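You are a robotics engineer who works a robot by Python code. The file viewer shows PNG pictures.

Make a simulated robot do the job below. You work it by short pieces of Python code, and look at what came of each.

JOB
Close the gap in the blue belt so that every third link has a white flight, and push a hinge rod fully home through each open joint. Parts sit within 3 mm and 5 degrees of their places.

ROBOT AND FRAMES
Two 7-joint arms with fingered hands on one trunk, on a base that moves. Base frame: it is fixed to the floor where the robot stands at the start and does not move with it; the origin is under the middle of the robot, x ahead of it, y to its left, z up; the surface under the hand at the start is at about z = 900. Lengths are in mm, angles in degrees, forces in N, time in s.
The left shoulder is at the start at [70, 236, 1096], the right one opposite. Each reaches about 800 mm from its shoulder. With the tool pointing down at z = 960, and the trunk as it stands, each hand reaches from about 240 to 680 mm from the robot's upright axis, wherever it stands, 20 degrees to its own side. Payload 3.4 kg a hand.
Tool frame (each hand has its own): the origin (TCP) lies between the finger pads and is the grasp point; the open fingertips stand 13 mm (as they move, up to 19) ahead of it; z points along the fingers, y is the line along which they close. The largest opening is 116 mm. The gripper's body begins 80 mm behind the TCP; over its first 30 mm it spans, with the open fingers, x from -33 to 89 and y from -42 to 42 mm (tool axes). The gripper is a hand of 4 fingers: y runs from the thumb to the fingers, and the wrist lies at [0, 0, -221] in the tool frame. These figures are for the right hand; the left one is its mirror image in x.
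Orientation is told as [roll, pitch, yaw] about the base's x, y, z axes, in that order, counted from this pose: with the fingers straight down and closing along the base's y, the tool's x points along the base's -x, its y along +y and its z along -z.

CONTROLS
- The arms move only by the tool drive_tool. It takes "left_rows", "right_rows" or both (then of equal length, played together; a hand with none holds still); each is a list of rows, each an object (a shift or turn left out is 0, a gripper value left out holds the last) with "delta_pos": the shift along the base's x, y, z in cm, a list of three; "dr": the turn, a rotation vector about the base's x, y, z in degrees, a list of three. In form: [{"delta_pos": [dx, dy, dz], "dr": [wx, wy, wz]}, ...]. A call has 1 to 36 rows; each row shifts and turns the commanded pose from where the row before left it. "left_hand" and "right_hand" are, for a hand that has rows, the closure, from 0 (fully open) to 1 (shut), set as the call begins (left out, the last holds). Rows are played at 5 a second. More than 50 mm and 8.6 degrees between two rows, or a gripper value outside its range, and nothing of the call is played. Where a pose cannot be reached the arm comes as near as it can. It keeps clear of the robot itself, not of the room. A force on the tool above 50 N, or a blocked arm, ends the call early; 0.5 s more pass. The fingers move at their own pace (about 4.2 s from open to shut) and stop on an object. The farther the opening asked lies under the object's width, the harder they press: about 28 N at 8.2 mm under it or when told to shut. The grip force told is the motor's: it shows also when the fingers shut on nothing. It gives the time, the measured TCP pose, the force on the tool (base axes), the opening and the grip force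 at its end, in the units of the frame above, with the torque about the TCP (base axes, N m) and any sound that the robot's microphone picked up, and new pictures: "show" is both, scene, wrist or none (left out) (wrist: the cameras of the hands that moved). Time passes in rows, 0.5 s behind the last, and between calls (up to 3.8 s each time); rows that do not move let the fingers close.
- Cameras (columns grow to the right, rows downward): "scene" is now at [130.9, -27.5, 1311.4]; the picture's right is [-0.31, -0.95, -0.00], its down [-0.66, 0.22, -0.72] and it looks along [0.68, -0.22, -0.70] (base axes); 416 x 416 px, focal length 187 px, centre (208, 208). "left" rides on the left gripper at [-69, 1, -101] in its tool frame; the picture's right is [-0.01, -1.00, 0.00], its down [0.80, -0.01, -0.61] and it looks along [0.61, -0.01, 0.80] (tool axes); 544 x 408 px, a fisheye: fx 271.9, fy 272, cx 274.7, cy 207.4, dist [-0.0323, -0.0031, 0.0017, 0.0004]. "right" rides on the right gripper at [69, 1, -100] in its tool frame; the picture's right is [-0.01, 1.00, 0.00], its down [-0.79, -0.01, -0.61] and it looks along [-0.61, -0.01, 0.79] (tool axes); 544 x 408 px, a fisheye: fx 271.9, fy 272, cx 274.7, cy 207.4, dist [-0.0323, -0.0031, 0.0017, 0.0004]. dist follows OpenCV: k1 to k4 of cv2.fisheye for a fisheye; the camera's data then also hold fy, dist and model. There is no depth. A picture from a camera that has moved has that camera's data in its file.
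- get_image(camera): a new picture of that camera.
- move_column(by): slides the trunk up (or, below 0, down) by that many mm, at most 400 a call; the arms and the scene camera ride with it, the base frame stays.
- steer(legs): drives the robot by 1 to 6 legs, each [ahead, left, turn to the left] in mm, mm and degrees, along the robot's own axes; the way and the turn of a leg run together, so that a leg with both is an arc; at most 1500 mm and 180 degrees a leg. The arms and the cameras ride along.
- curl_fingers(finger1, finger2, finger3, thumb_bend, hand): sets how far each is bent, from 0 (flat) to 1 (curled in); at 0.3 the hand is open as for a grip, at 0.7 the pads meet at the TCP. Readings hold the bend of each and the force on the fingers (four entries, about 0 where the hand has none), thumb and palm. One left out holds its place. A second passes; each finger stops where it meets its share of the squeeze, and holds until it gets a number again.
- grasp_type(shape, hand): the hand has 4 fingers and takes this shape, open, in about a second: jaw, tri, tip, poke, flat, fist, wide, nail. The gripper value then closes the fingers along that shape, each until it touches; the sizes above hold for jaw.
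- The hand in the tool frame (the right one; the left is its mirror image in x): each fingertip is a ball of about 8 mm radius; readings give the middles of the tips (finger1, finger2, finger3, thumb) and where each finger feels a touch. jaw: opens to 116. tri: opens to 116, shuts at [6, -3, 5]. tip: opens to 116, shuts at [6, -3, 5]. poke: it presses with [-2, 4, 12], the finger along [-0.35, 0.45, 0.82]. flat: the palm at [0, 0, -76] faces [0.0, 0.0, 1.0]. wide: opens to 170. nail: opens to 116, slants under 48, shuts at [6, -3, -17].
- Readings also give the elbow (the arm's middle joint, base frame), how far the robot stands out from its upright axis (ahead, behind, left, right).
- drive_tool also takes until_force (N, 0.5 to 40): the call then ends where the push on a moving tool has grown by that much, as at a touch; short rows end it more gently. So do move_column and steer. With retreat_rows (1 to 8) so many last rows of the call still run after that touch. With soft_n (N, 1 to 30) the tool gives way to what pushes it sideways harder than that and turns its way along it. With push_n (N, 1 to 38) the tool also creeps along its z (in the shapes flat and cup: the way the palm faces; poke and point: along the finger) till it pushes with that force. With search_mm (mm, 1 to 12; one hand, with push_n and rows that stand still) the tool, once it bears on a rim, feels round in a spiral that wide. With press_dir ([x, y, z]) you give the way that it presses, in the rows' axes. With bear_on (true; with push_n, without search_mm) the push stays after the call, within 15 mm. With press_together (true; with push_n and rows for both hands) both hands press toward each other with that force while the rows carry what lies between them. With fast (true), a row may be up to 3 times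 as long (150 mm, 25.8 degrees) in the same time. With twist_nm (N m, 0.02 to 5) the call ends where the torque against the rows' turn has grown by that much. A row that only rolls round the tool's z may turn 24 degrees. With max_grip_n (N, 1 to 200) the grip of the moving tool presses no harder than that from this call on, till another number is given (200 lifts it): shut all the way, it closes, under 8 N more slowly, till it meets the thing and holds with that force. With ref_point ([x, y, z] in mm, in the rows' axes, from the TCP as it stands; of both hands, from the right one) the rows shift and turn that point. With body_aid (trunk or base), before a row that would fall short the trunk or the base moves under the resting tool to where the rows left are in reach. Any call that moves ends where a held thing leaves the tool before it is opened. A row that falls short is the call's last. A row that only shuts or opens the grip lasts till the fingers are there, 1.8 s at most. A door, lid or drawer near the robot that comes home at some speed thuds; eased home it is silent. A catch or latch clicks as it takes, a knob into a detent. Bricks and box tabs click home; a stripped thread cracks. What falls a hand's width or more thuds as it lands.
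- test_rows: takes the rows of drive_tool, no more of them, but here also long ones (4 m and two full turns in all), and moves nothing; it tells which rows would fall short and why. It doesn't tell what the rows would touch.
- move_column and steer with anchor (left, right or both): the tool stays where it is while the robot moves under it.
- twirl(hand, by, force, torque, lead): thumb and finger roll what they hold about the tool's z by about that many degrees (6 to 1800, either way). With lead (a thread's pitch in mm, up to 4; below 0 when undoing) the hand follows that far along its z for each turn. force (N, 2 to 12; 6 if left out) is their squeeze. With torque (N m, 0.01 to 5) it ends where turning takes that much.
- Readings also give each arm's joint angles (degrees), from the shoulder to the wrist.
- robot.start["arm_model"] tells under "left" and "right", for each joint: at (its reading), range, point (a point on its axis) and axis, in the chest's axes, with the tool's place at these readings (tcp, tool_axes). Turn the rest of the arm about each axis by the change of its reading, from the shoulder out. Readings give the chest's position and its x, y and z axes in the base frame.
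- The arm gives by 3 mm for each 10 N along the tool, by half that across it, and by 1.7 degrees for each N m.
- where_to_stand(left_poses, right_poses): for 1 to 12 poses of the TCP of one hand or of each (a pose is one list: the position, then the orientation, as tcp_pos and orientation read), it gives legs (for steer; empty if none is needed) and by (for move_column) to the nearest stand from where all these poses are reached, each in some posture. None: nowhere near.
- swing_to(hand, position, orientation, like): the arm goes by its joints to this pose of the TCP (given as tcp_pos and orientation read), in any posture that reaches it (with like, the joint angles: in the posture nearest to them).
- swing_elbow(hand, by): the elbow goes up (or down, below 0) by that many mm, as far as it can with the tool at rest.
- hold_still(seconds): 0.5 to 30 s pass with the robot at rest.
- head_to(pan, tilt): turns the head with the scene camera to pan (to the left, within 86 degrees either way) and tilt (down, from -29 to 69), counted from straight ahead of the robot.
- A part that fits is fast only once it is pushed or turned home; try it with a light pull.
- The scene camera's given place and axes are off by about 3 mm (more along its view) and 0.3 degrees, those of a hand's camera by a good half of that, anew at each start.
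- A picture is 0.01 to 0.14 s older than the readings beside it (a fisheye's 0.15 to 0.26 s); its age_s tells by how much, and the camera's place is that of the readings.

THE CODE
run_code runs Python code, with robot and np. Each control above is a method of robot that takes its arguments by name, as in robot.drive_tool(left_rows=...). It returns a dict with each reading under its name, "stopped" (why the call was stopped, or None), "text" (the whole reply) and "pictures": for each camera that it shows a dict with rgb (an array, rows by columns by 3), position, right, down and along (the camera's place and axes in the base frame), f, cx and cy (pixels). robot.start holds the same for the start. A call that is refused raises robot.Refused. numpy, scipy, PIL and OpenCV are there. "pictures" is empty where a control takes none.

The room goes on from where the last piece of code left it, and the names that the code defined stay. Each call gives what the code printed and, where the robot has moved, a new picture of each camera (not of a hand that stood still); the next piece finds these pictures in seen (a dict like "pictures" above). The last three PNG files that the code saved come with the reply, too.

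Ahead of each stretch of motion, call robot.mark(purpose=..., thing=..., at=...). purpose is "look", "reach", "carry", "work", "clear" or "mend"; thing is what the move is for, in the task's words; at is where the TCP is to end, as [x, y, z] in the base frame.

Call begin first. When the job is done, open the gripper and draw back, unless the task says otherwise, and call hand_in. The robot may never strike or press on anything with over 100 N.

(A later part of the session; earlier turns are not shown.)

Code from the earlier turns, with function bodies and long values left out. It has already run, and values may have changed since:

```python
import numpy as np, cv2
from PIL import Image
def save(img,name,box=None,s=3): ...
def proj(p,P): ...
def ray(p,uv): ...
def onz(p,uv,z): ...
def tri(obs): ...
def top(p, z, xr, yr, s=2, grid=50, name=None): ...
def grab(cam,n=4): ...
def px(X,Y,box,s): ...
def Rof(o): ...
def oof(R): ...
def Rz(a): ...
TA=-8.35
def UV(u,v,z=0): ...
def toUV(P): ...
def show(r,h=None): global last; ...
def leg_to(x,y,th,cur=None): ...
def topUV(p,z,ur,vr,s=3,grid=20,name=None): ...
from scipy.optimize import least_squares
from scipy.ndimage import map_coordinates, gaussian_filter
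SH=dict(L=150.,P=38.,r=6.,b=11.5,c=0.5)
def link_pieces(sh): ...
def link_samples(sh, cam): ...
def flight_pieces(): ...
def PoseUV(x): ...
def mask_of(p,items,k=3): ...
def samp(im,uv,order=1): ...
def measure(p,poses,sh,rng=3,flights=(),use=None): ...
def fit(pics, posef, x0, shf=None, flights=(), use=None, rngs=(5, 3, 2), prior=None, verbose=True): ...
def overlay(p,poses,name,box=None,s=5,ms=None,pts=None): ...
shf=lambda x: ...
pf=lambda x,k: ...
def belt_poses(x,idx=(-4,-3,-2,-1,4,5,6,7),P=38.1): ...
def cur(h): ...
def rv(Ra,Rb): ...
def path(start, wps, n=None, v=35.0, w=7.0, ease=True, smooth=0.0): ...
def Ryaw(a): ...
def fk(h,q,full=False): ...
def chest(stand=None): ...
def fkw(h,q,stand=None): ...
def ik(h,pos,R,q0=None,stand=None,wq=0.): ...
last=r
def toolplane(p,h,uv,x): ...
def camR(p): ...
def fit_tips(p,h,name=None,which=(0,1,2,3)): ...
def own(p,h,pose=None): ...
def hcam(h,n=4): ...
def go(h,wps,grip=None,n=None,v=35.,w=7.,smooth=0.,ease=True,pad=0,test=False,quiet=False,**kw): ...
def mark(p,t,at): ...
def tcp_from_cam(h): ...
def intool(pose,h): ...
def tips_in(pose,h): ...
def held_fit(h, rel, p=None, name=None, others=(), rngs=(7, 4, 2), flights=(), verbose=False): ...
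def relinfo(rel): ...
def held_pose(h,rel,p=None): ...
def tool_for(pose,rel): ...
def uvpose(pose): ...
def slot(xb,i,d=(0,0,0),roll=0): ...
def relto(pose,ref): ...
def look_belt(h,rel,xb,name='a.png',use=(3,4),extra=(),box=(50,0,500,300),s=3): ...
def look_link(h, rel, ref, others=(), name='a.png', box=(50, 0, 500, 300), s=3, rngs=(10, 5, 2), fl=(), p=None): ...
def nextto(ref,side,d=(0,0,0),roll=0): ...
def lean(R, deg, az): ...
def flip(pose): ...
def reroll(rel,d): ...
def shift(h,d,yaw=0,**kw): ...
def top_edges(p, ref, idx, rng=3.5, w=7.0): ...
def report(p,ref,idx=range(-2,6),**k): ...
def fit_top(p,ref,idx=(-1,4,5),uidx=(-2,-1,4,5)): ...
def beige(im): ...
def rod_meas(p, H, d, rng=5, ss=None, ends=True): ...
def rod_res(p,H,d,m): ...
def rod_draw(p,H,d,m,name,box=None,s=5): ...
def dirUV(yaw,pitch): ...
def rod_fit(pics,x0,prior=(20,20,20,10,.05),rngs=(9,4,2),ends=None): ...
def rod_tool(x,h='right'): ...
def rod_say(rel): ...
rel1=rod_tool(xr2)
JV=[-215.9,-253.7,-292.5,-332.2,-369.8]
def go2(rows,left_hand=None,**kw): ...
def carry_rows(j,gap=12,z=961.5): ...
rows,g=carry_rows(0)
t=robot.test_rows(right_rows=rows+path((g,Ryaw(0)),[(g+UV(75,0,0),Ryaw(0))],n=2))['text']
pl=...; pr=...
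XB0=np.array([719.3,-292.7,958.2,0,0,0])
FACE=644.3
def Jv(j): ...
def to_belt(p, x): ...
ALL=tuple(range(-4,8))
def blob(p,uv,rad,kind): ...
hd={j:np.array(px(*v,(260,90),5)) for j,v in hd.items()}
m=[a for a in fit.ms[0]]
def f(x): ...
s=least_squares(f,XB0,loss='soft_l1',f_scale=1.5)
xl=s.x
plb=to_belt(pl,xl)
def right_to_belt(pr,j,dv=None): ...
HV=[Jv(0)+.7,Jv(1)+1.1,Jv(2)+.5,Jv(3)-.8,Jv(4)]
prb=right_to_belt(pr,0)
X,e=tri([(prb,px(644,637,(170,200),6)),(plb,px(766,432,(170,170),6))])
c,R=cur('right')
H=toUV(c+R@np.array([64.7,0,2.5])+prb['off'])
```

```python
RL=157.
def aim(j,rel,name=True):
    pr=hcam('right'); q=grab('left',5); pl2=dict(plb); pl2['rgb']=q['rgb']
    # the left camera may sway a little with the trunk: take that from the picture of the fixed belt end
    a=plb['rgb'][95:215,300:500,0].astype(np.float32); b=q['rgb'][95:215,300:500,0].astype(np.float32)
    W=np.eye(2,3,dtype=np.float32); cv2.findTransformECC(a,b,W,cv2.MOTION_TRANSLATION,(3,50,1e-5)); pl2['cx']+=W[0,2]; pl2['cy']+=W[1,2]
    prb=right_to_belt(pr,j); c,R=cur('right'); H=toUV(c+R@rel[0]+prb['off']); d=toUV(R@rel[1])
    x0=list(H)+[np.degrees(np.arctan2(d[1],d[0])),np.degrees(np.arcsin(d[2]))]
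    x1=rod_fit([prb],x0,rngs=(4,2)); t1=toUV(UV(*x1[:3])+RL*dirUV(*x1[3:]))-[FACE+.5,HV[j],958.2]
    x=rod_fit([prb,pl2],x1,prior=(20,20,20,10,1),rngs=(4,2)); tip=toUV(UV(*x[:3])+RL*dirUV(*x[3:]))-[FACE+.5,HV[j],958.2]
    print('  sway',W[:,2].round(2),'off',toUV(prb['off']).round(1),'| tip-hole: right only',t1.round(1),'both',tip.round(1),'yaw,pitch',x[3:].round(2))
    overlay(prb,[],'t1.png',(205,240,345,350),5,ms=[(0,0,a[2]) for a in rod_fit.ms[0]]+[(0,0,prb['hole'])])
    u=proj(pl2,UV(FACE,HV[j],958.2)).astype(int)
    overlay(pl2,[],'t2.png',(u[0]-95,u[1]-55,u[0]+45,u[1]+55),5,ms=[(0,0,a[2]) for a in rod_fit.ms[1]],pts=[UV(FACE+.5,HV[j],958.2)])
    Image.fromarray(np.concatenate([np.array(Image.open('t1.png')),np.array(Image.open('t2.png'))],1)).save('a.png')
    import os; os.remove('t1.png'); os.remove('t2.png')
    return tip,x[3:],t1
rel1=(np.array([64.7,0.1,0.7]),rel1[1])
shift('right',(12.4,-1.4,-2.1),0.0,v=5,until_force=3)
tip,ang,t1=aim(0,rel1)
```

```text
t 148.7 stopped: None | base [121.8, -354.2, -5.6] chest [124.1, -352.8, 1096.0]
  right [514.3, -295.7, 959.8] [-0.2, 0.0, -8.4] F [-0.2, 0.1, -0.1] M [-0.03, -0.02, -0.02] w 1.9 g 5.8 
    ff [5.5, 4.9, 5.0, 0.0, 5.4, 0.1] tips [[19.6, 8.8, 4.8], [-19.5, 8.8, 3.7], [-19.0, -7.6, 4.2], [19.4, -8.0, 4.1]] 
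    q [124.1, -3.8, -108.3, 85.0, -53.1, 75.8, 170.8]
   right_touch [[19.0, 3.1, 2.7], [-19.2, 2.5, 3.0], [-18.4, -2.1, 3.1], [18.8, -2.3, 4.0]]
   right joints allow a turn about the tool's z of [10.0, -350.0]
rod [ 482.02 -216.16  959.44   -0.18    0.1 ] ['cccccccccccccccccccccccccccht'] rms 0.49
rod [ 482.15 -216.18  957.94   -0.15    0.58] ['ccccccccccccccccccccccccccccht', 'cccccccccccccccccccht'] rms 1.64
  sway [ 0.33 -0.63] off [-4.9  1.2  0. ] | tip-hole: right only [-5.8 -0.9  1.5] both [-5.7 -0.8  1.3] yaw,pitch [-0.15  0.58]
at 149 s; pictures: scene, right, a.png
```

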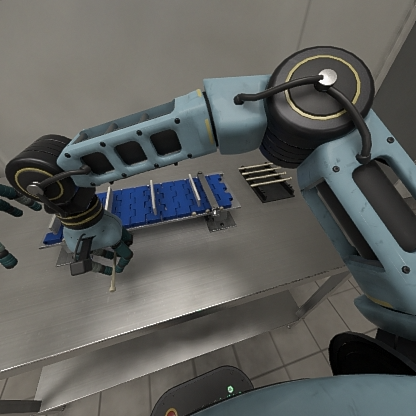

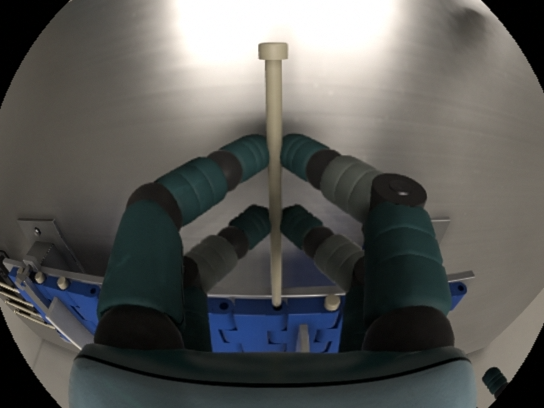

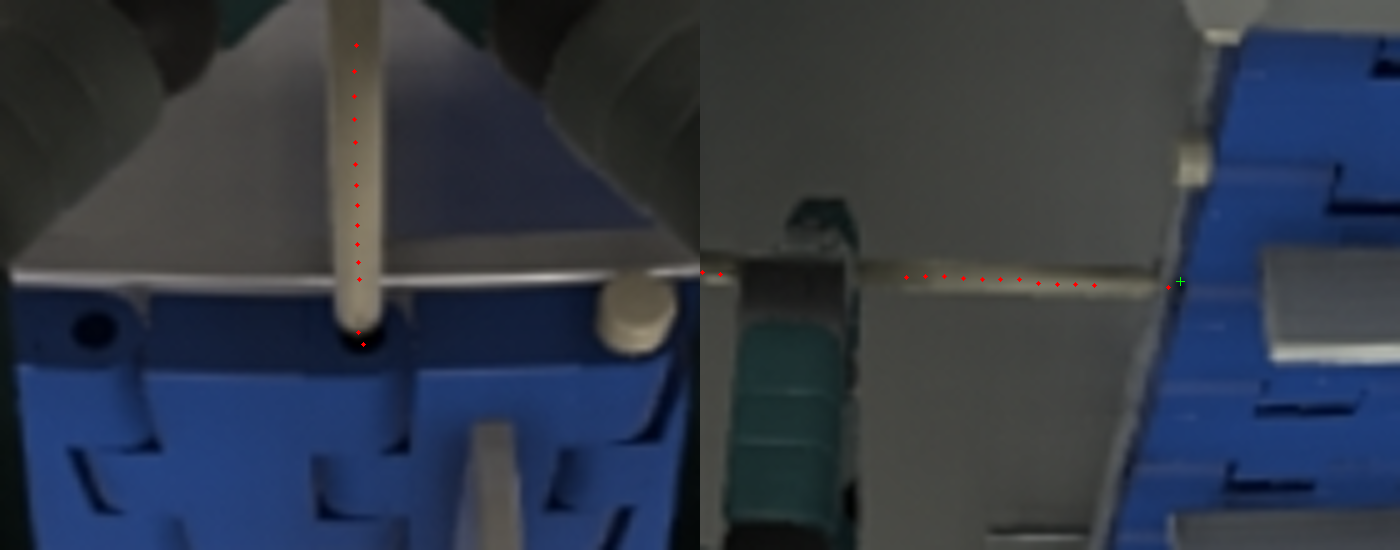

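```python
c,R=cur('right'); s1=(c+UV(1.5,0.5,-0.9),R); e=c+UV(60,0.3,-0.9)
mark('work','hinge rod',e)
rows=path((c,R),[s1],n=1)+path(s1,[(e,R)],v=4.8,ease=False)
r=go2(rows,until_force=4); print(toUV(cur('right')[0]-c))
def peek(j):
    pr=hcam('right',3); q=grab('left',4); u=proj(plb,UV(FACE,HV[j],958.2)).astype(int)
    a=cv2.resize(pr['rgb'][20:330,150:400],None,fx=3,fy=3,interpolation=cv2.INTER_CUBIC)
    b=cv2.resize(np.clip(q['rgb'][u[1]-110:u[1]+76,u[0]-120:u[0]+50]*1.3,0,255).astype(np.uint8),None,fx=5,fy=5,interpolation=cv2.INTER_CUBIC)
    Image.fromarray(np.concatenate([a,b],1)).save('b.png'); return pr
pr=peek(0)
```

```text
t 152.0 stopped: None | base [121.8, -354.2, -5.6] chest [124.2, -352.8, 1096.0]
  right [574.6, -304.9, 957.0] [-0.2, 0.0, -8.4] F [-0.3, -0.9, 0.8] M [0.01, -0.03, 0.01] w 2.0 g 5.8 
    ff [5.5, 5.0, 5.0, 0.1, 5.5, 0.0] tips [[19.6, 8.8, 4.8], [-19.5, 8.8, 3.7], [-19.0, -7.6, 4.2], [19.4, -8.0, 4.1]] 
    q [119.2, -6.8, -110.6, 70.1, -54.2, 79.9, 160.7]
   right_touch [[19.1, 2.3, 2.5], [-19.1, 2.9, 2.6], [-18.3, -2.0, 3.1], [18.5, -1.8, 3.6]]
   right joints allow a turn about the tool's z of [20.0, -330.0]
[60.99680706 -0.34572872 -2.8       ]
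at 152 s; pictures: scene, right, b.png
```

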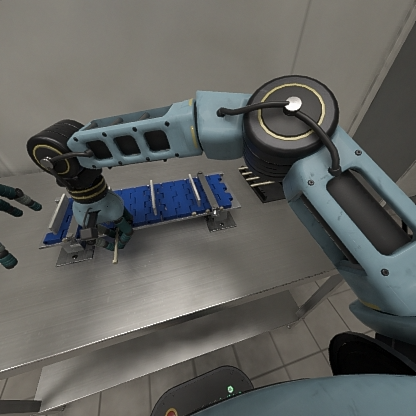

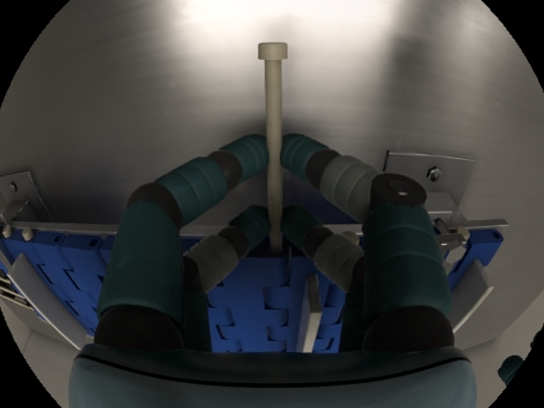

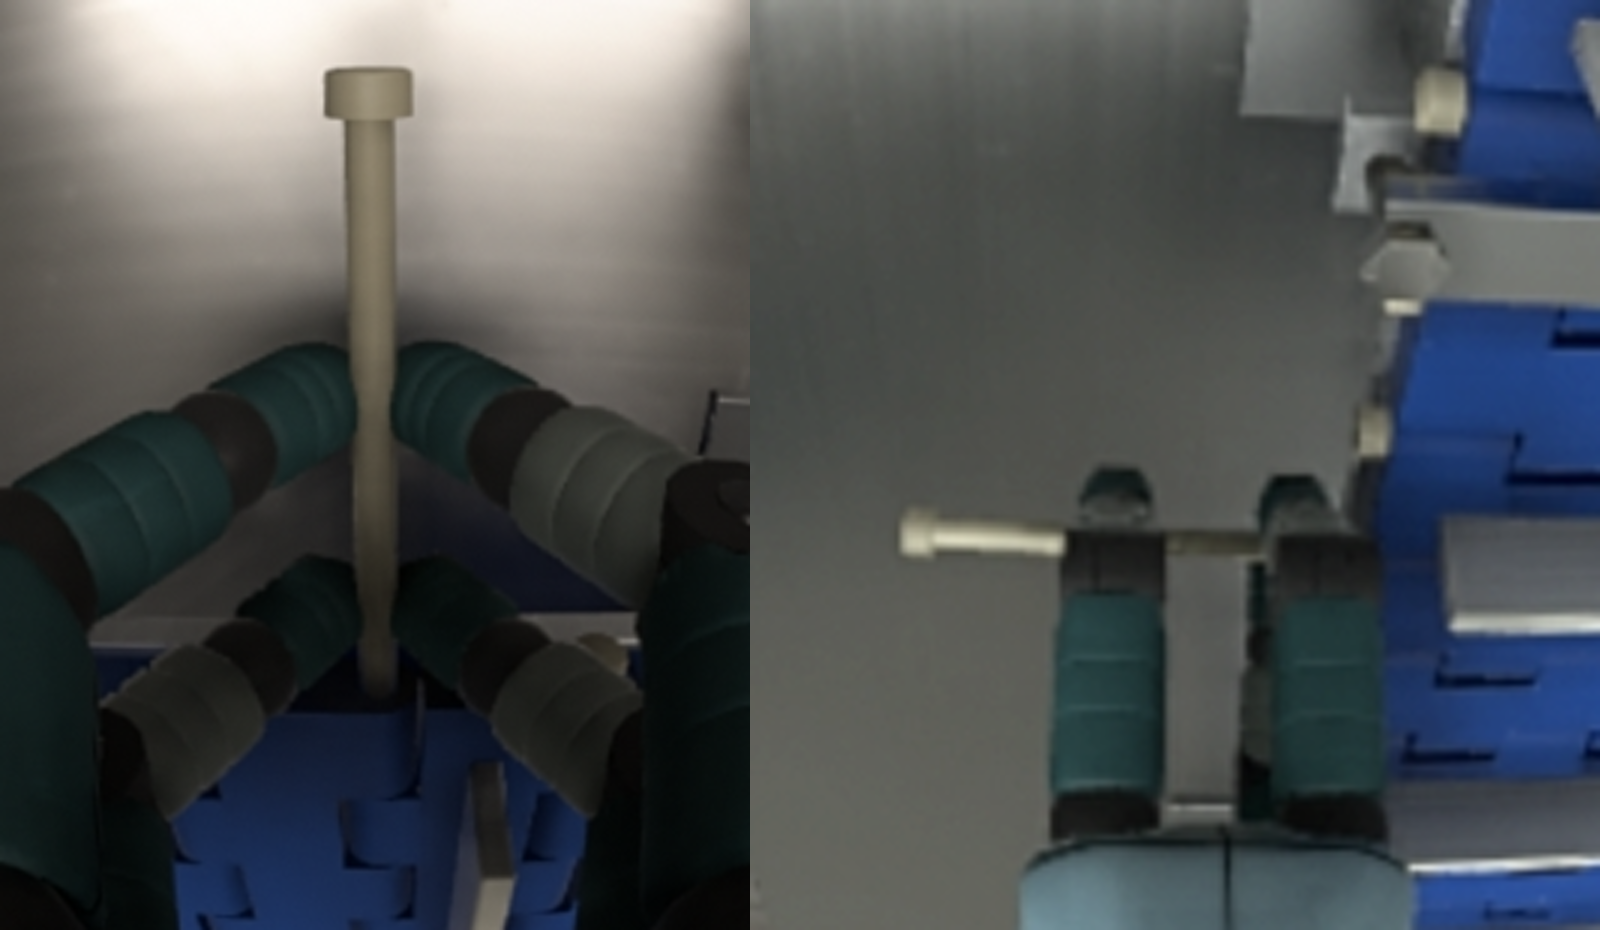

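```python
def behind_head(hx,dz=0.5,yaw=4):
    c,R=cur('right'); back=hx+19+8+5
    Rn=Rz(yaw)@R; front=c+R@np.array([-19,0,0])+UV(-back,0,dz); cn=front-Rn@np.array([-19,0,0])
    rows=[{}]*3+path((c,R),[(c+UV(-back*.62,0,dz),R),(cn,Rn)],v=22)
    t=robot.test_rows(right_rows=rows)['text']; print(t.split('\n')[0])
    if 'every row' not in t: return False
    r=go2(rows,right_hand=0.835)
    return r['stopped'] is None
if behind_head(64.7):
    pr=peek(0)
    c,R=cur('right')
    x=rod_fit([pr],list(toUV(c+R@np.array([-32,0,1])))+[0,0],prior=(20,20,.05,10,.05),rngs=(8,4,2)); rod_say(rod_tool(x))
```

```text
every row is in reach
t 155.1 stopped: None | base [121.8, -354.2, -5.6] chest [123.9, -352.9, 1096.0]
  right [479.1, -290.5, 960.7] [-0.3, -0.2, -4.1] F [0.0, -1.5, 0.6] M [0.01, 0.0, -0.01] w 19.5 g 0.1 
    ff [0.1, 0.0, 0.0, 0.0, 0.0, 0.1] tips [[19.7, 18.2, 5.0], [-18.3, 17.6, 4.8], [-19.7, -18.3, 3.6], [19.2, -17.7, 3.8]] 
    q [126.2, -2.9, -106.2, 92.3, -53.3, 74.0, 172.8]
   right joints allow a turn about the tool's z of [20.0, -350.0]
rod [ 562.1  -217.68  959.81    0.69    0.  ] ['ccccccccccccccccccccch'] rms 0.10
  in tool: head [-45.8  -3.2   1.1] at TCP [ 0.  -0.4  0.9] tip [-202.5  -13.     1.7]
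at 155 s; pictures: scene, right, b.png
```

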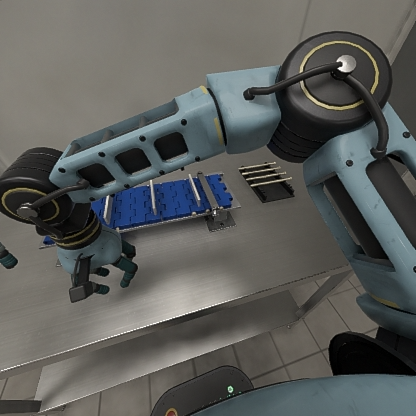

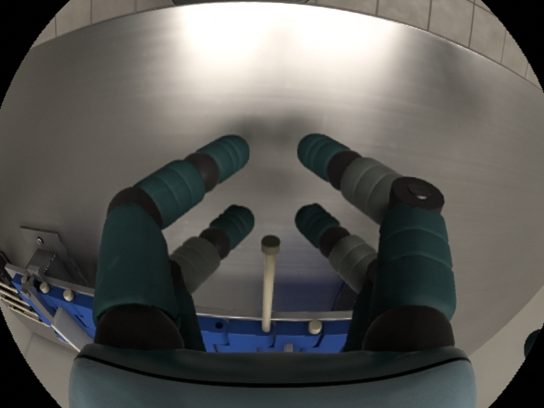

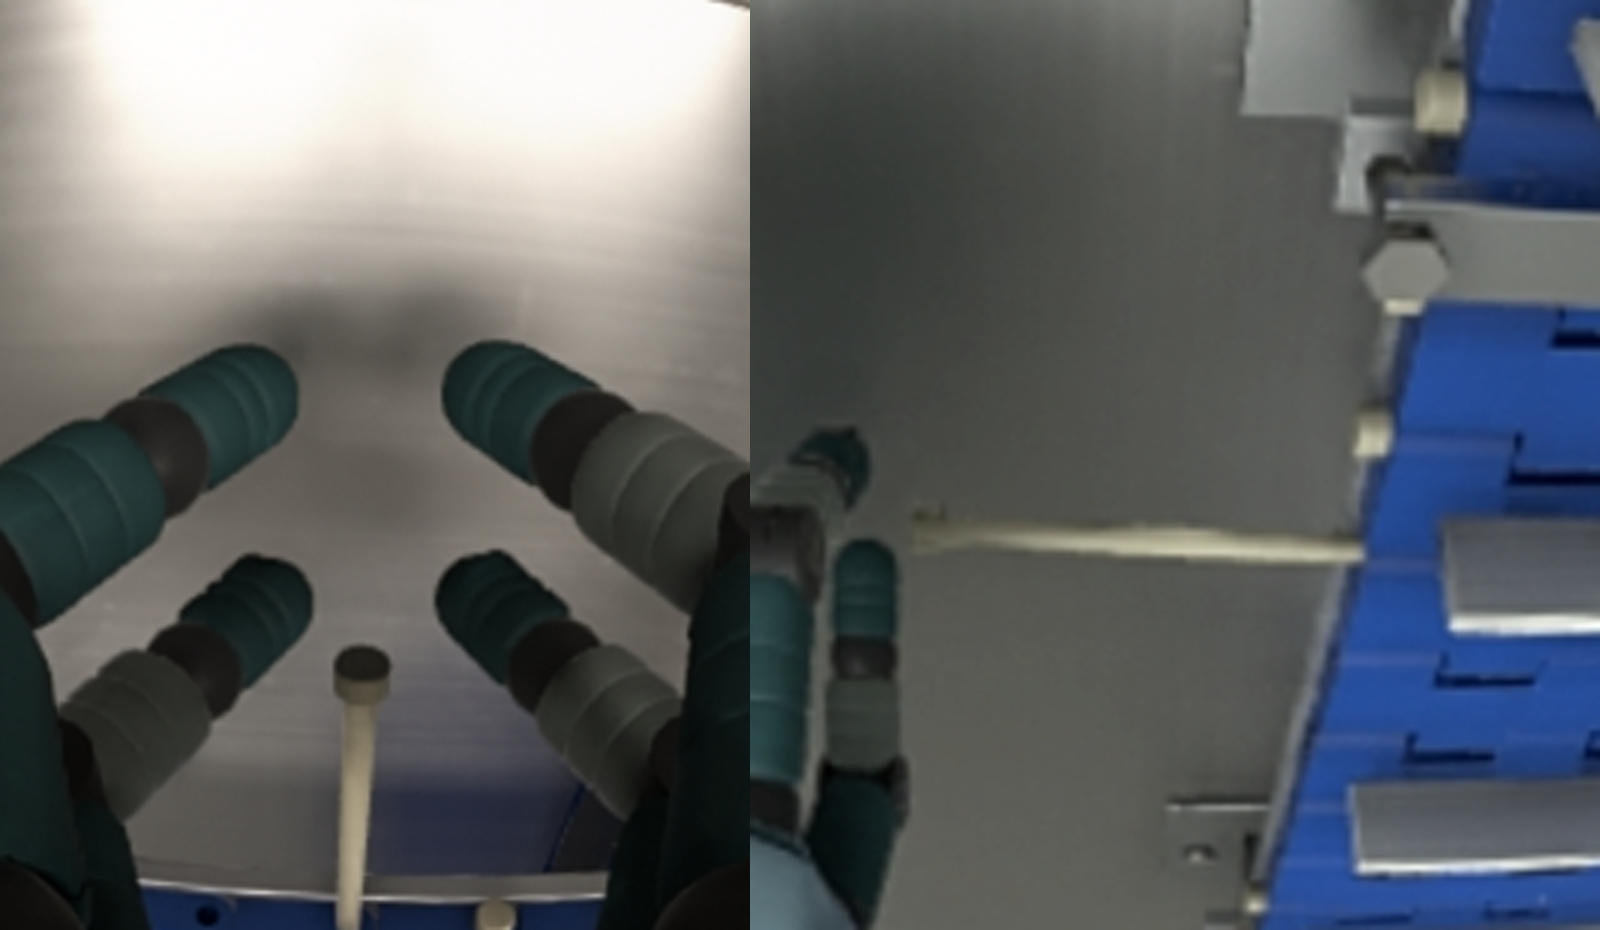

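```python
u=proj(plb,UV(FACE,HV[0],958.2)).astype(int); c,R=cur('right')
hl=px(912-750,531,(u[0]-120,u[1]-110),5); print('head (left cam, on its V)',[toUV(plb['position']+ray(plb,hl)*(v-toUV(plb['position'])[1])/toUV(ray(plb,hl))[1]).round(1) for v in (HV[0],HV[0]-1)])
Xh=onz(pr,px(362,663,(150,20),3),958); print('head',toUV(Xh).round(1),'front pair',toUV(c+R@np.array([-19,-0.2,0.5])).round(1),'hole',toUV(onz(pr,(266.5,329),958.2)).round(1))
s1=(c+UV(1.5,-1.2,-1.0),R); e=c+UV(102,-0.6,-1.0)
mark('work','hinge rod',e)
rows=[{}]*3+path((c,R),[s1],n=1)+path(s1,[(e,Ryaw(TA+0.5))],v=4.9,ease=False)
r=go2(rows,right_hand=1.0,max_grip_n=200,until_force=8); print(toUV(cur('right')[0]-c))
pr=peek(0)
```

```text
head (left cam, on its V) [array([ 548.7, -215.8,  955.9]), array([ 548.5, -216.8,  955.1])]
head [ 547.5 -218.   958. ] front pair [ 535.2 -216.6  960.3] hole [ 650.5 -215.7  958.2]
t 161.2 stopped: None | base [121.7, -354.2, -5.6] chest [124.0, -351.9, 1095.7]
  right [576.9, -307.3, 958.6] [-0.1, 0.1, -7.9] F [-3.8, 1.1, 0.5] M [0.0, 0.0, 0.07] w 0.6 g 2.9 
    ff [0.0, 5.3, 0.1, 0.1, 0.0, 0.0] tips [[19.5, 5.5, 3.3], [-18.7, 4.3, 4.6], [-19.4, -8.4, 3.6], [18.4, -6.8, 3.9]] 
    q [118.8, -6.4, -110.7, 69.6, -54.3, 80.2, 159.5]
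   right_touch [None, [-23.4, 4.5, 1.6], None, None]
   right joints allow a turn about the tool's z of [20.0, -330.0]
[99.20295547 -2.41942682 -2.1       ]
at 161 s; pictures: scene, right, b.png
```

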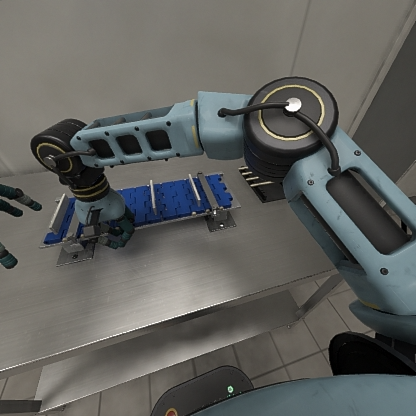

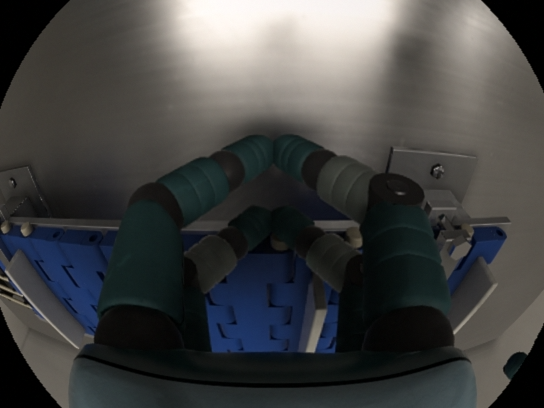

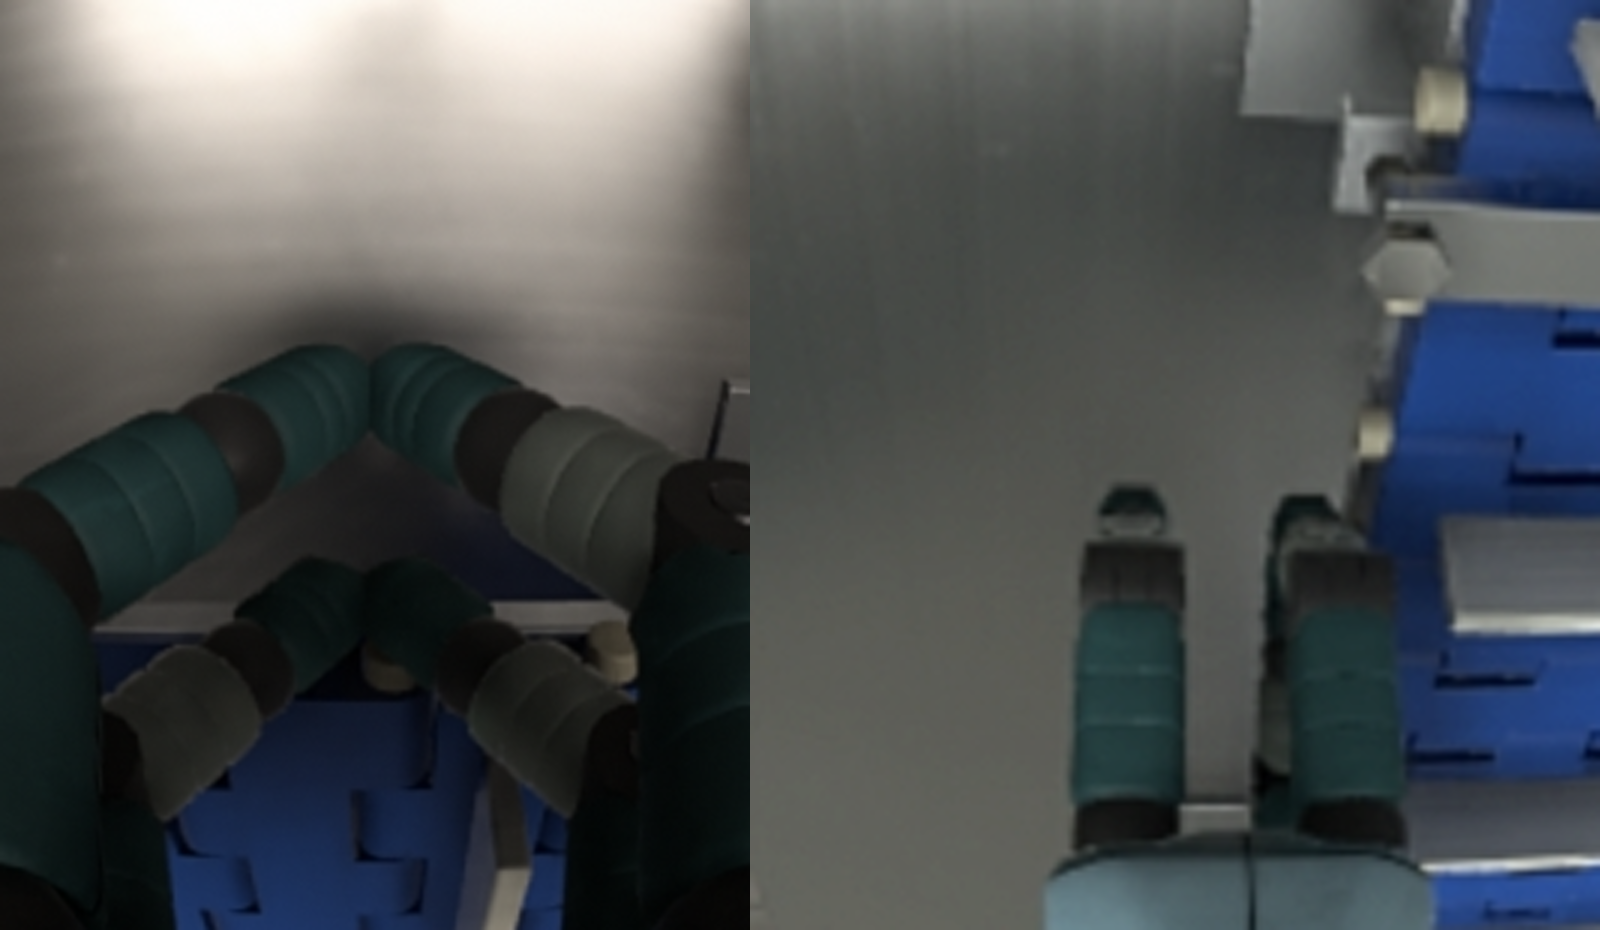

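```python
def headview(pr,name,vr=(-260,-150)):
    q=dict(pr); q['rgb']=(255*(pr['rgb']/255.)**.55).astype(np.uint8)
    return topUV(q,963.2,(610,670),vr,10,grid=10,name=name)
i1=headview(pr,None)
c,R=cur('right'); r=go2(path((c,R),[(c+UV(3.0,0,0),R)],n=3,ease=False),until_force=10); print(toUV(cur('right')[0]-c)); print([l for l in r['text'].split('\n') if 'sound' in l or 'click' in l])
pr=hcam('right'); Image.fromarray(np.concatenate([i1,headview(pr,None)])).save('a.png')
```

```text
t 162.2 stopped: None | base [121.7, -354.2, -5.6] chest [121.4, -353.2, 1095.9]
  right [577.1, -307.0, 958.9] [0.0, 0.3, -7.8] F [-10.3, 1.4, 0.9] M [0.02, 0.05, 0.08] w 0.6 g 2.6 
    ff [0.1, 13.1, 0.0, 0.0, 0.1, 0.0] tips [[19.5, 5.5, 3.3], [-18.7, 4.3, 4.6], [-19.4, -8.4, 3.6], [18.4, -6.8, 3.9]] 
    q [118.4, -6.8, -110.7, 68.7, -54.2, 80.5, 158.9]
   right_touch [None, [-22.6, 5.2, 2.5], None, None]
   right joints allow a turn about the tool's z of [20.0, -330.0]
[0.15431399 0.32586377 0.3       ]
[]
at 162 s; pictures: scene, a.png
```

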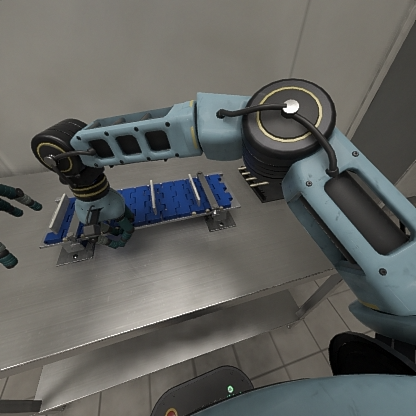

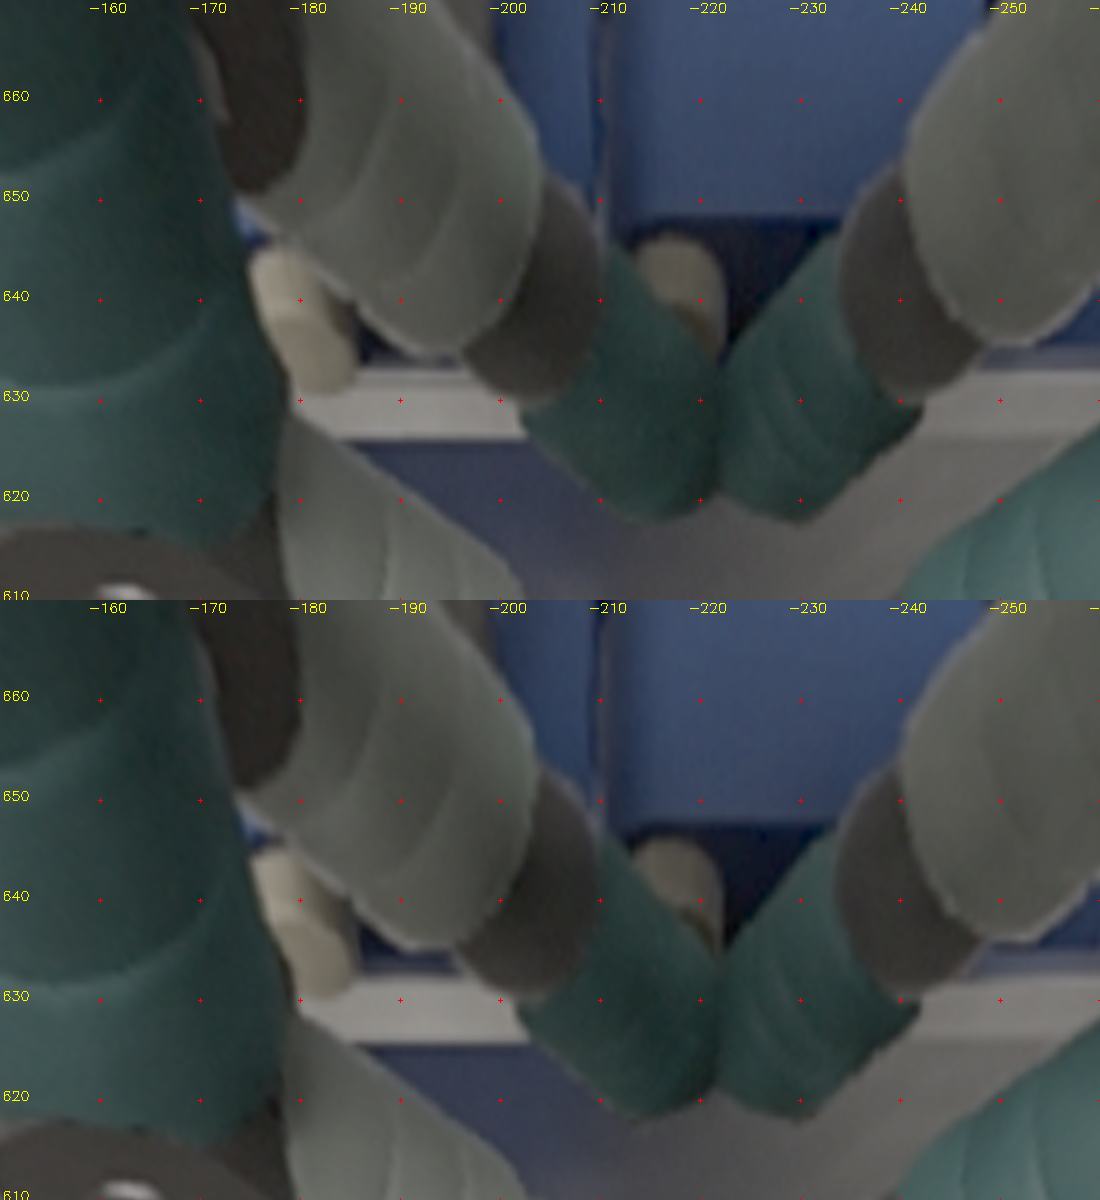

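```python
def to_rod(k,ln=0):
    c,R=cur('right'); u=711.5+36.3*k; Rr=lean(Ryaw(TA+90.2),ln,0); g=UV(u,-715,931.5)-Rr[:,2]*19
    s1=(c+UV(-16,0,2),R); v0=toUV(c)[1]
    rows=path((c,R),[s1],n=2,ease=False)+path(s1,[(UV(585,v0-40,1000),Ryaw(TA+10)),(UV(625,-570,1020),Ryaw(TA+55)),(g-Rr[:,2]*40+UV(0,8,0),Rr),(g,Rr)],v=36,smooth=16)
    t=robot.test_rows(right_rows=rows+[{'delta_pos':(Rr[:,2]*2.0).tolist()}])['text']; print(len(rows),t.split('\n')[0])
    if 'every row' not in t: return None
    mark('reach','hinge rod',UV(u,-715,932.5))
    r=go2(rows,right_hand=0.865)
    if r['stopped']: return None
    p=hcam('right'); xr=rod_fit([p],[u,-779.5,931,90.2,0],rngs=(12,4,2)); rel=rod_tool(xr); rod_say(rel)
    rod_draw(p,UV(*xr[:3]),dirUV(*xr[3:]),rod_fit.ms[0],'a.png')
    if len(rod_fit.ms[0])<25: return None
    return xr
def mid(rel): return rel[0]-rel[1]*rel[0][0]/rel[1][0]
def down_to_rod(xr):
    for it in range(3):
        rel=rod_tool(xr); m=mid(rel); c,R=cur('right')
        if abs(m[1])<1.5 and -0.3<m[2]<2.2: return xr
        go('right',[(c+R@np.array([(rel[0][0]-64.7) if it==0 else 0,m[1],m[2]-1.1]),Rz(xr[3]+TA-np.degrees(np.arctan2(-R[1,0],-R[0,0])))@R if it==0 else R)],v=8,until_force=3)
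        if last['stopped']: return None
        p=hcam('right'); xr=rod_fit([p],xr); rod_say(rod_tool(xr))
    return None
def grip_rod(xr):
    r=go2([{}]*5,right_hand=1.0,max_grip_n=6)
    p=hcam('right'); x=rod_fit([p],xr); rel=rod_tool(x); rod_say(rel); rod_draw(p,UV(*x[:3]),dirUV(*x[3:]),rod_fit.ms[0],'a.png')
    ff=np.array(r['right_finger forces'])[[0,1,2,4]]
    return rel if ff.min()>2.5 and abs(r['right_force'][2])<3 else None
xr=to_rod(1)
if xr is not None: xr=down_to_rod(xr)
if xr is not None: rel1=grip_rod(xr); print(rel1)
```

```text
21 every row is in reach
t 167.6 stopped: None | base [121.8, -354.2, -5.6] chest [124.6, -354.8, 1095.6]
  right [639.9, -818.6, 949.0] [0.1, -0.2, 81.6] F [-0.7, 0.3, -0.5] M [0.01, 0.02, 0.01] w 15.9 g 0.0 
    ff [0.0, 0.0, 0.0, 0.0, 0.0, 0.0] tips [[18.4, 15.3, 5.0], [-19.1, 16.0, 5.0], [-19.5, -15.8, 4.3], [19.2, -16.1, 5.2]] 
    q [110.9, 49.9, -111.4, 61.1, -75.7, 91.9, 11.3]
   right joints allow a turn about the tool's z of [160.0, -180.0]
rod [ 746.77 -779.84  929.96   89.92   -0.  ] ['ccccccccccccccccccccccccccccccccccht'] rms 0.33
  in tool: head [62.9  5.1 18.8] at TCP [ 0.   5.1 19.1] tip [-94.1   5.1  19.4]
t 169.1 stopped: None | base [121.8, -354.2, -5.6] chest [124.6, -354.8, 1095.6]
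  right [635.6, -814.1, 931.5] [0.1, -0.2, 81.6] F [1.0, 0.2, 0.2] M [0.0, 0.01, 0.0] w 15.9 g 0.0 
    ff [0.0, 0.1, 0.0, 0.0, 0.0, 0.0] tips [[18.4, 15.3, 5.0], [-19.1, 16.0, 5.0], [-19.5, -15.8, 4.3], [19.2, -16.1, 5.2]] 
    q [109.6, 51.8, -111.7, 64.6, -76.4, 89.7, 12.9]
   right joints allow a turn about the tool's z of [160.0, -180.0]
rod [ 746.53 -779.23  929.66   89.92   -0.  ] ['ccccccccccccccccccccccccccccccccccht'] rms 0.24
  in tool: head [66.1  0.5  1.6] at TCP [0.  0.5 1.8] tip [-90.9   0.4   2.2]
t 170.8 stopped: None | base [121.8, -354.2, -5.6] chest [124.6, -354.8, 1095.6]
  right [635.6, -814.0, 931.5] [0.1, -0.2, 81.6] F [0.1, -0.1, 0.1] M [0.02, -0.03, -0.02] w 0.4 g 6.5 
    ff [0.0, 0.1, 0.1, 0.0, 0.1, 0.1] tips [[19.1, 4.1, 3.3], [-19.6, 3.9, 3.1], [-19.3, -3.5, 3.4], [19.3, -4.8, 3.0]] 
    q [109.6, 51.8, -111.7, 64.6, -76.3, 89.7, 12.9]
   left_mean force [-0.07, 0.01, 0.07]
   right_mean force [0.03, -0.07, 0.14]
   right joints allow a turn about the tool's z of [160.0, -180.0]
rod [ 748.55 -778.48  943.19   90.66    0.  ] ['ccccccccccccccccccccccccccccccccccht'] rms 0.13
  in tool: head [ 65.4  -1.5 -11.9] at TCP [  0.   -0.7 -11.7] tip [-91.6   0.4 -11.4]
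None
at 171 s; pictures: scene, right, a.png
```

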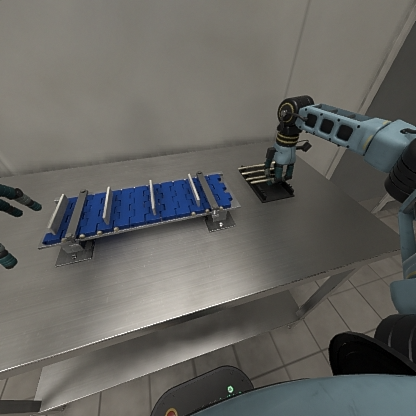

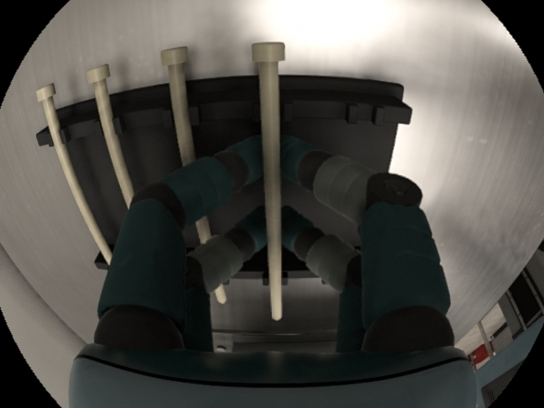

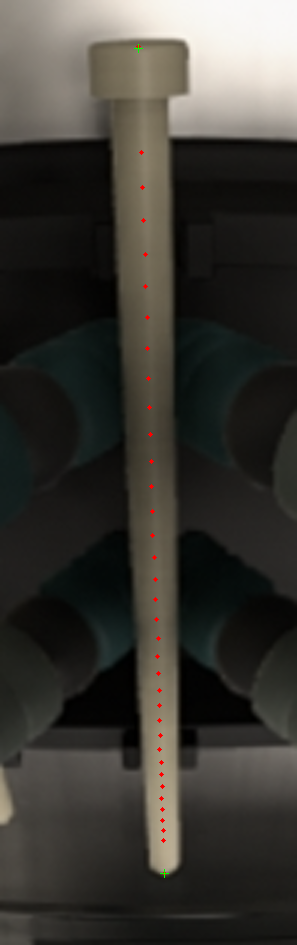

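```python
c,R=cur('right'); mark('mend','hinge rod',c+[0,0,1.6])
r=go2([{}]*5+[{'delta_pos':[0,0,0.16]}],right_hand=0.875)
p=hcam('right'); xr=rod_fit([p],xr); rod_say(rod_tool(xr)); rod_draw(p,UV(*xr[:3]),dirUV(*xr[3:]),rod_fit.ms[0],'a.png')
```

```text
t 173.0 stopped: None | base [121.8, -354.2, -5.6] chest [124.6, -354.8, 1095.6]
  right [635.7, -815.2, 934.0] [0.1, -0.2, 81.7] F [0.2, 0.4, 0.0] M [-0.01, 0.02, -0.02] w 14.6 g 0.1 
    ff [0.0, 0.0, 0.1, 0.1, 0.0, 0.0] tips [[19.3, 15.6, 4.5], [-18.9, 14.6, 5.1], [-19.1, -15.2, 4.4], [19.3, -15.3, 3.7]] 
    q [109.7, 51.7, -111.6, 64.4, -76.3, 89.8, 12.8]
   right joints allow a turn about the tool's z of [160.0, -180.0]
rod [ 746.85 -779.88  932.85   90.03    0.  ] ['ccccccccccccccccccccccccccccccccccht'] rms 0.18
  in tool: head [65.6  0.5  0.9] at TCP [0.  0.5 1.2] tip [-91.4   0.5   1.5]
at 173 s; pictures: scene, right, a.png
```

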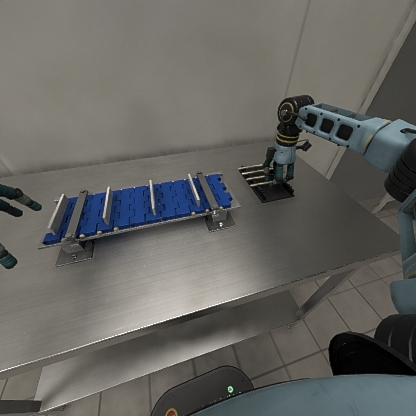

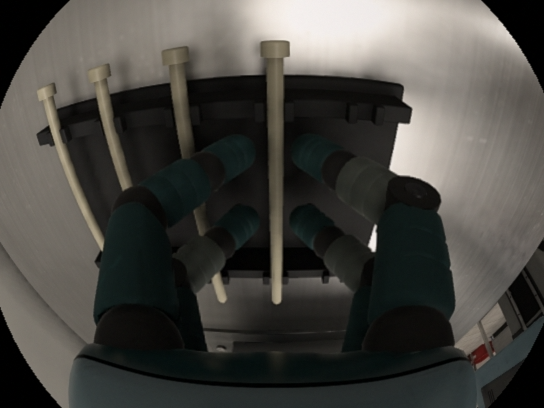

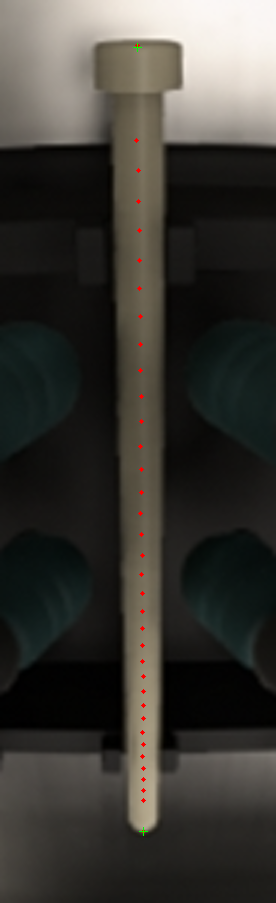

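```python
def down_to_rod(xr,zt=3.5,first=True):
    for it in range(4):
        rel=rod_tool(xr); m=mid(rel); c,R=cur('right'); f=first and it==0
        if abs(m[1])<1.5 and abs(m[2]-zt)<0.75: return xr
        go('right',[(c+R@np.array([(rel[0][0]-64.7) if f else 0,m[1] if f or abs(m[1])>1 else 0,m[2]-zt-(0.3 if f else 0)]),Rz(xr[3]+TA-np.degrees(np.arctan2(-R[1,0],-R[0,0])))@R if f else R)],v=8,until_force=3)
        if last['stopped']: return None
        p=hcam('right',6); xr=rod_fit([p],xr); rod_say(rod_tool(xr))
    return None
xr=down_to_rod(xr,first=False)
if xr is not None: rel1=grip_rod(xr); print(rel1)
```

```text
t 173.6 stopped: None | base [121.8, -354.2, -5.6] chest [124.6, -354.8, 1095.6]
  right [636.8, -814.9, 934.2] [0.1, -0.2, 81.7] F [0.6, -0.6, -0.4] M [-0.02, -0.02, 0.04] w 14.6 g 0.0 
    ff [0.1, 0.1, 0.0, 0.1, 0.0, 0.0] tips [[19.3, 15.6, 4.5], [-18.9, 14.6, 5.1], [-19.1, -15.2, 4.4], [19.3, -15.3, 3.7]] 
    q [109.9, 51.5, -111.5, 64.2, -76.3, 90.1, 12.8]
   right joints allow a turn about the tool's z of [160.0, -180.0]
rod [ 747.53 -779.53  930.85   89.97   -0.  ] ['ccccccccccccccccccccccccccccccccccht'] rms 0.19
  in tool: head [65.7  0.9  3.1] at TCP [0.  0.8 3.4] tip [-91.2   0.7   3.7]
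t 175.4 stopped: None | base [121.8, -354.2, -5.6] chest [124.6, -354.8, 1095.6]
  right [636.8, -814.9, 934.2] [0.1, -0.2, 81.6] F [0.9, 0.4, 0.4] M [-0.01, -0.02, 0.0] w 3.8 g 5.9 
    ff [5.4, 5.3, 5.4, 0.0, 4.6, 0.0] tips [[19.1, 8.8, 4.4], [-19.2, 8.8, 3.9], [-18.7, -8.2, 4.2], [18.5, -9.8, 4.3]] 
    q [109.9, 51.5, -111.5, 64.2, -76.3, 90.1, 12.8]
   left_mean force [-0.25, -0.01, 0.08]
   right_mean force [-0.1, -0.14, 0.41]
   right_touch [[18.5, 3.0, 5.3], [-18.5, 2.6, 4.6], [-19.4, -3.1, 6.3], [18.8, -3.2, 5.3]]
   right joints allow a turn about the tool's z of [160.0, -180.0]
rod [ 748.76 -779.5   929.98   90.03   -0.  ] ['ccccccccccccccccccccccccccccccht'] rms 0.25
  in tool: head [65.7 -0.4  4. ] at TCP [ 0.  -0.3  4.2] tip [-91.3  -0.2   4.5]
(array([65.7258153 , -0.43319345,  3.98947935]), array([-0.99999304,  0.00131303,  0.00349325]))
at 175 s; pictures: scene, right, a.png
```

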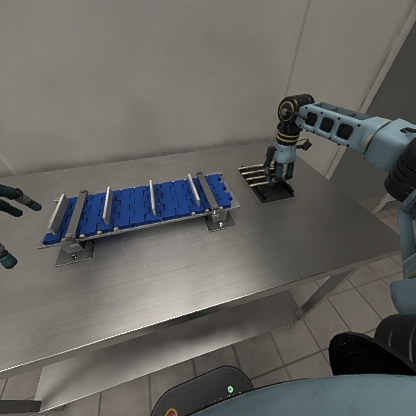

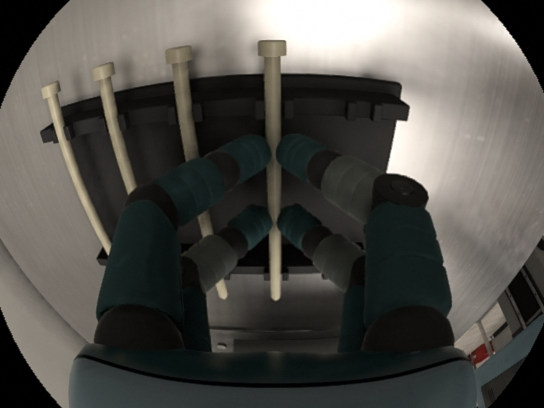

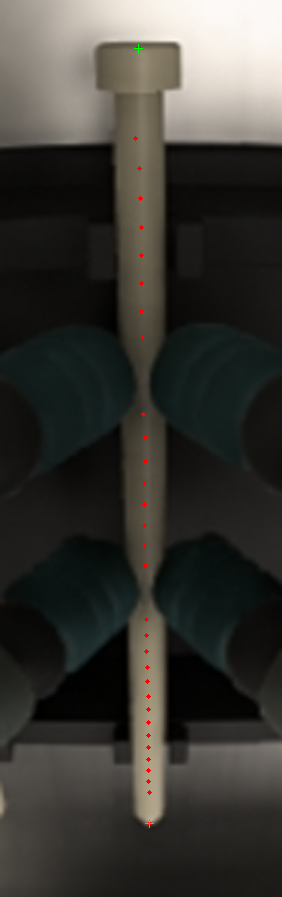

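```python
def carry_rows(j,rel,gap=13):
    c,R=cur('right'); H,d=rel
    Rj=Ryaw(TA+0.1); dj=toUV(Rj@d); Rj=Rz(-np.degrees(np.arctan2(dj[1],dj[0])))@Rj
    g=UV(FACE+1.5-gap,HV[j],958.4)-Rj@(H+RL*d); u=toUV(c)[0]; s1=(c+[0,0,10],R)
    rows=path((c,R),[s1],n=1)+path(s1,[(UV(u-15,-712,992),R),(UV(590,-560,1012),Ryaw(TA+50)),(g+UV(-10,-22,14),Ryaw(TA+3)),(g,Rj)],v=34,smooth=16)
    return rows,g
def lift_and_carry(j,rel):
    mark('carry','hinge rod',UV(540,HV[j],961))
    r=go2([{'delta_pos':[0,0,0.35]}]*2)
    c,R=cur('right'); d=toUV(R@rel[1])
    p=hcam('right'); x=rod_fit([p],list(toUV(c+R@rel[0]))+[np.degrees(np.arctan2(d[1],d[0])),0]); rel2=rod_tool(x); rod_say(rel2)
    if np.array(r['right_finger forces'])[[0,1,2,4]].min()<2.5 or abs(mid(rel2)[2]-mid(rel)[2])>1.3: return None
    rows,g=carry_rows(j,rel2)
    t=robot.test_rows(right_rows=rows+path((g,Ryaw(0)),[(g+UV(75,0,0),Ryaw(0))],n=2))['text']; print(len(rows),t.split('\n')[0])
    if 'every row' not in t: return None
    r=go2(rows); print(g)
    return None if r['stopped'] else rel2
rel2=lift_and_carry(4,rel1)
if rel2 is not None: tip,ang,t1=aim(4,rel2)
```

```text
t 176.2 stopped: None | base [121.8, -354.2, -5.6] chest [124.6, -354.8, 1095.6]
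  right [635.0, -814.7, 941.6] [0.1, -0.2, 81.6] F [0.1, -1.9, -0.2] M [0.0, -0.03, 0.01] w 3.8 g 6.6 
    ff [5.1, 5.4, 5.3, 0.0, 4.9, 0.0] tips [[19.1, 8.8, 4.4], [-19.2, 8.8, 3.9], [-18.7, -8.2, 4.2], [18.5, -9.8, 4.3]] 
    q [110.4, 51.3, -111.2, 63.7, -76.2, 91.0, 12.6]
   right_touch [[18.7, 3.8, 4.9], [-19.1, 2.7, 4.5], [-19.5, -3.3, 5.5], [18.9, -3.0, 5.0]]
   right joints allow a turn about the tool's z of [160.0, -180.0]
rod [ 747.26 -779.56  937.29   90.26   -0.  ] ['ccccccccccccccccccccccccccccccht'] rms 0.17
  in tool: head [65.7 -0.7  4.1] at TCP [ 0.  -0.4  4.3] tip [-91.3   0.1   4.6]
18 every row is in reach
t 180.4 stopped: None | base [121.8, -354.2, -5.6] chest [123.5, -354.2, 1094.3]
  right [484.1, -442.2, 963.9] [-0.1, 0.1, -8.8] F [0.9, -1.0, -0.7] M [-0.03, 0.0, -0.03] w 3.8 g 6.1 
    ff [5.1, 5.3, 5.3, 0.1, 4.9, 0.1] tips [[19.1, 8.8, 4.4], [-19.2, 8.8, 3.9], [-18.7, -8.2, 4.2], [18.5, -9.8, 4.3]] 
    q [127.9, 27.2, -110.4, 114.6, -59.7, 76.2, 170.5]
   right_touch [[18.3, 3.2, 4.6], [-18.6, 3.0, 4.8], [-19.3, -2.3, 6.2], [18.9, -2.7, 5.3]]
   right joints allow a turn about the tool's z of [40.0, -350.0]
[ 482.27407197 -443.24981927  963.02458089]
rod [ 475.31 -366.    960.03   -0.54   -0.3 ] ['cccccccccccccccccccccccht'] rms 0.67
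rod [ 475.31 -366.01  959.32   -0.54   -0.04] ['ccccccccccccccccccccccccht', 'ccccccccccccccccccht'] rms 0.69
  sway [ 0.17 -0.37] off [-2.   0.6  0. ] | tip-hole: right only [-12.5   1.4   1. ] both [-12.5   1.4   1. ] yaw,pitch [-0.54 -0.04]
at 180 s; pictures: scene, right, a.png
```

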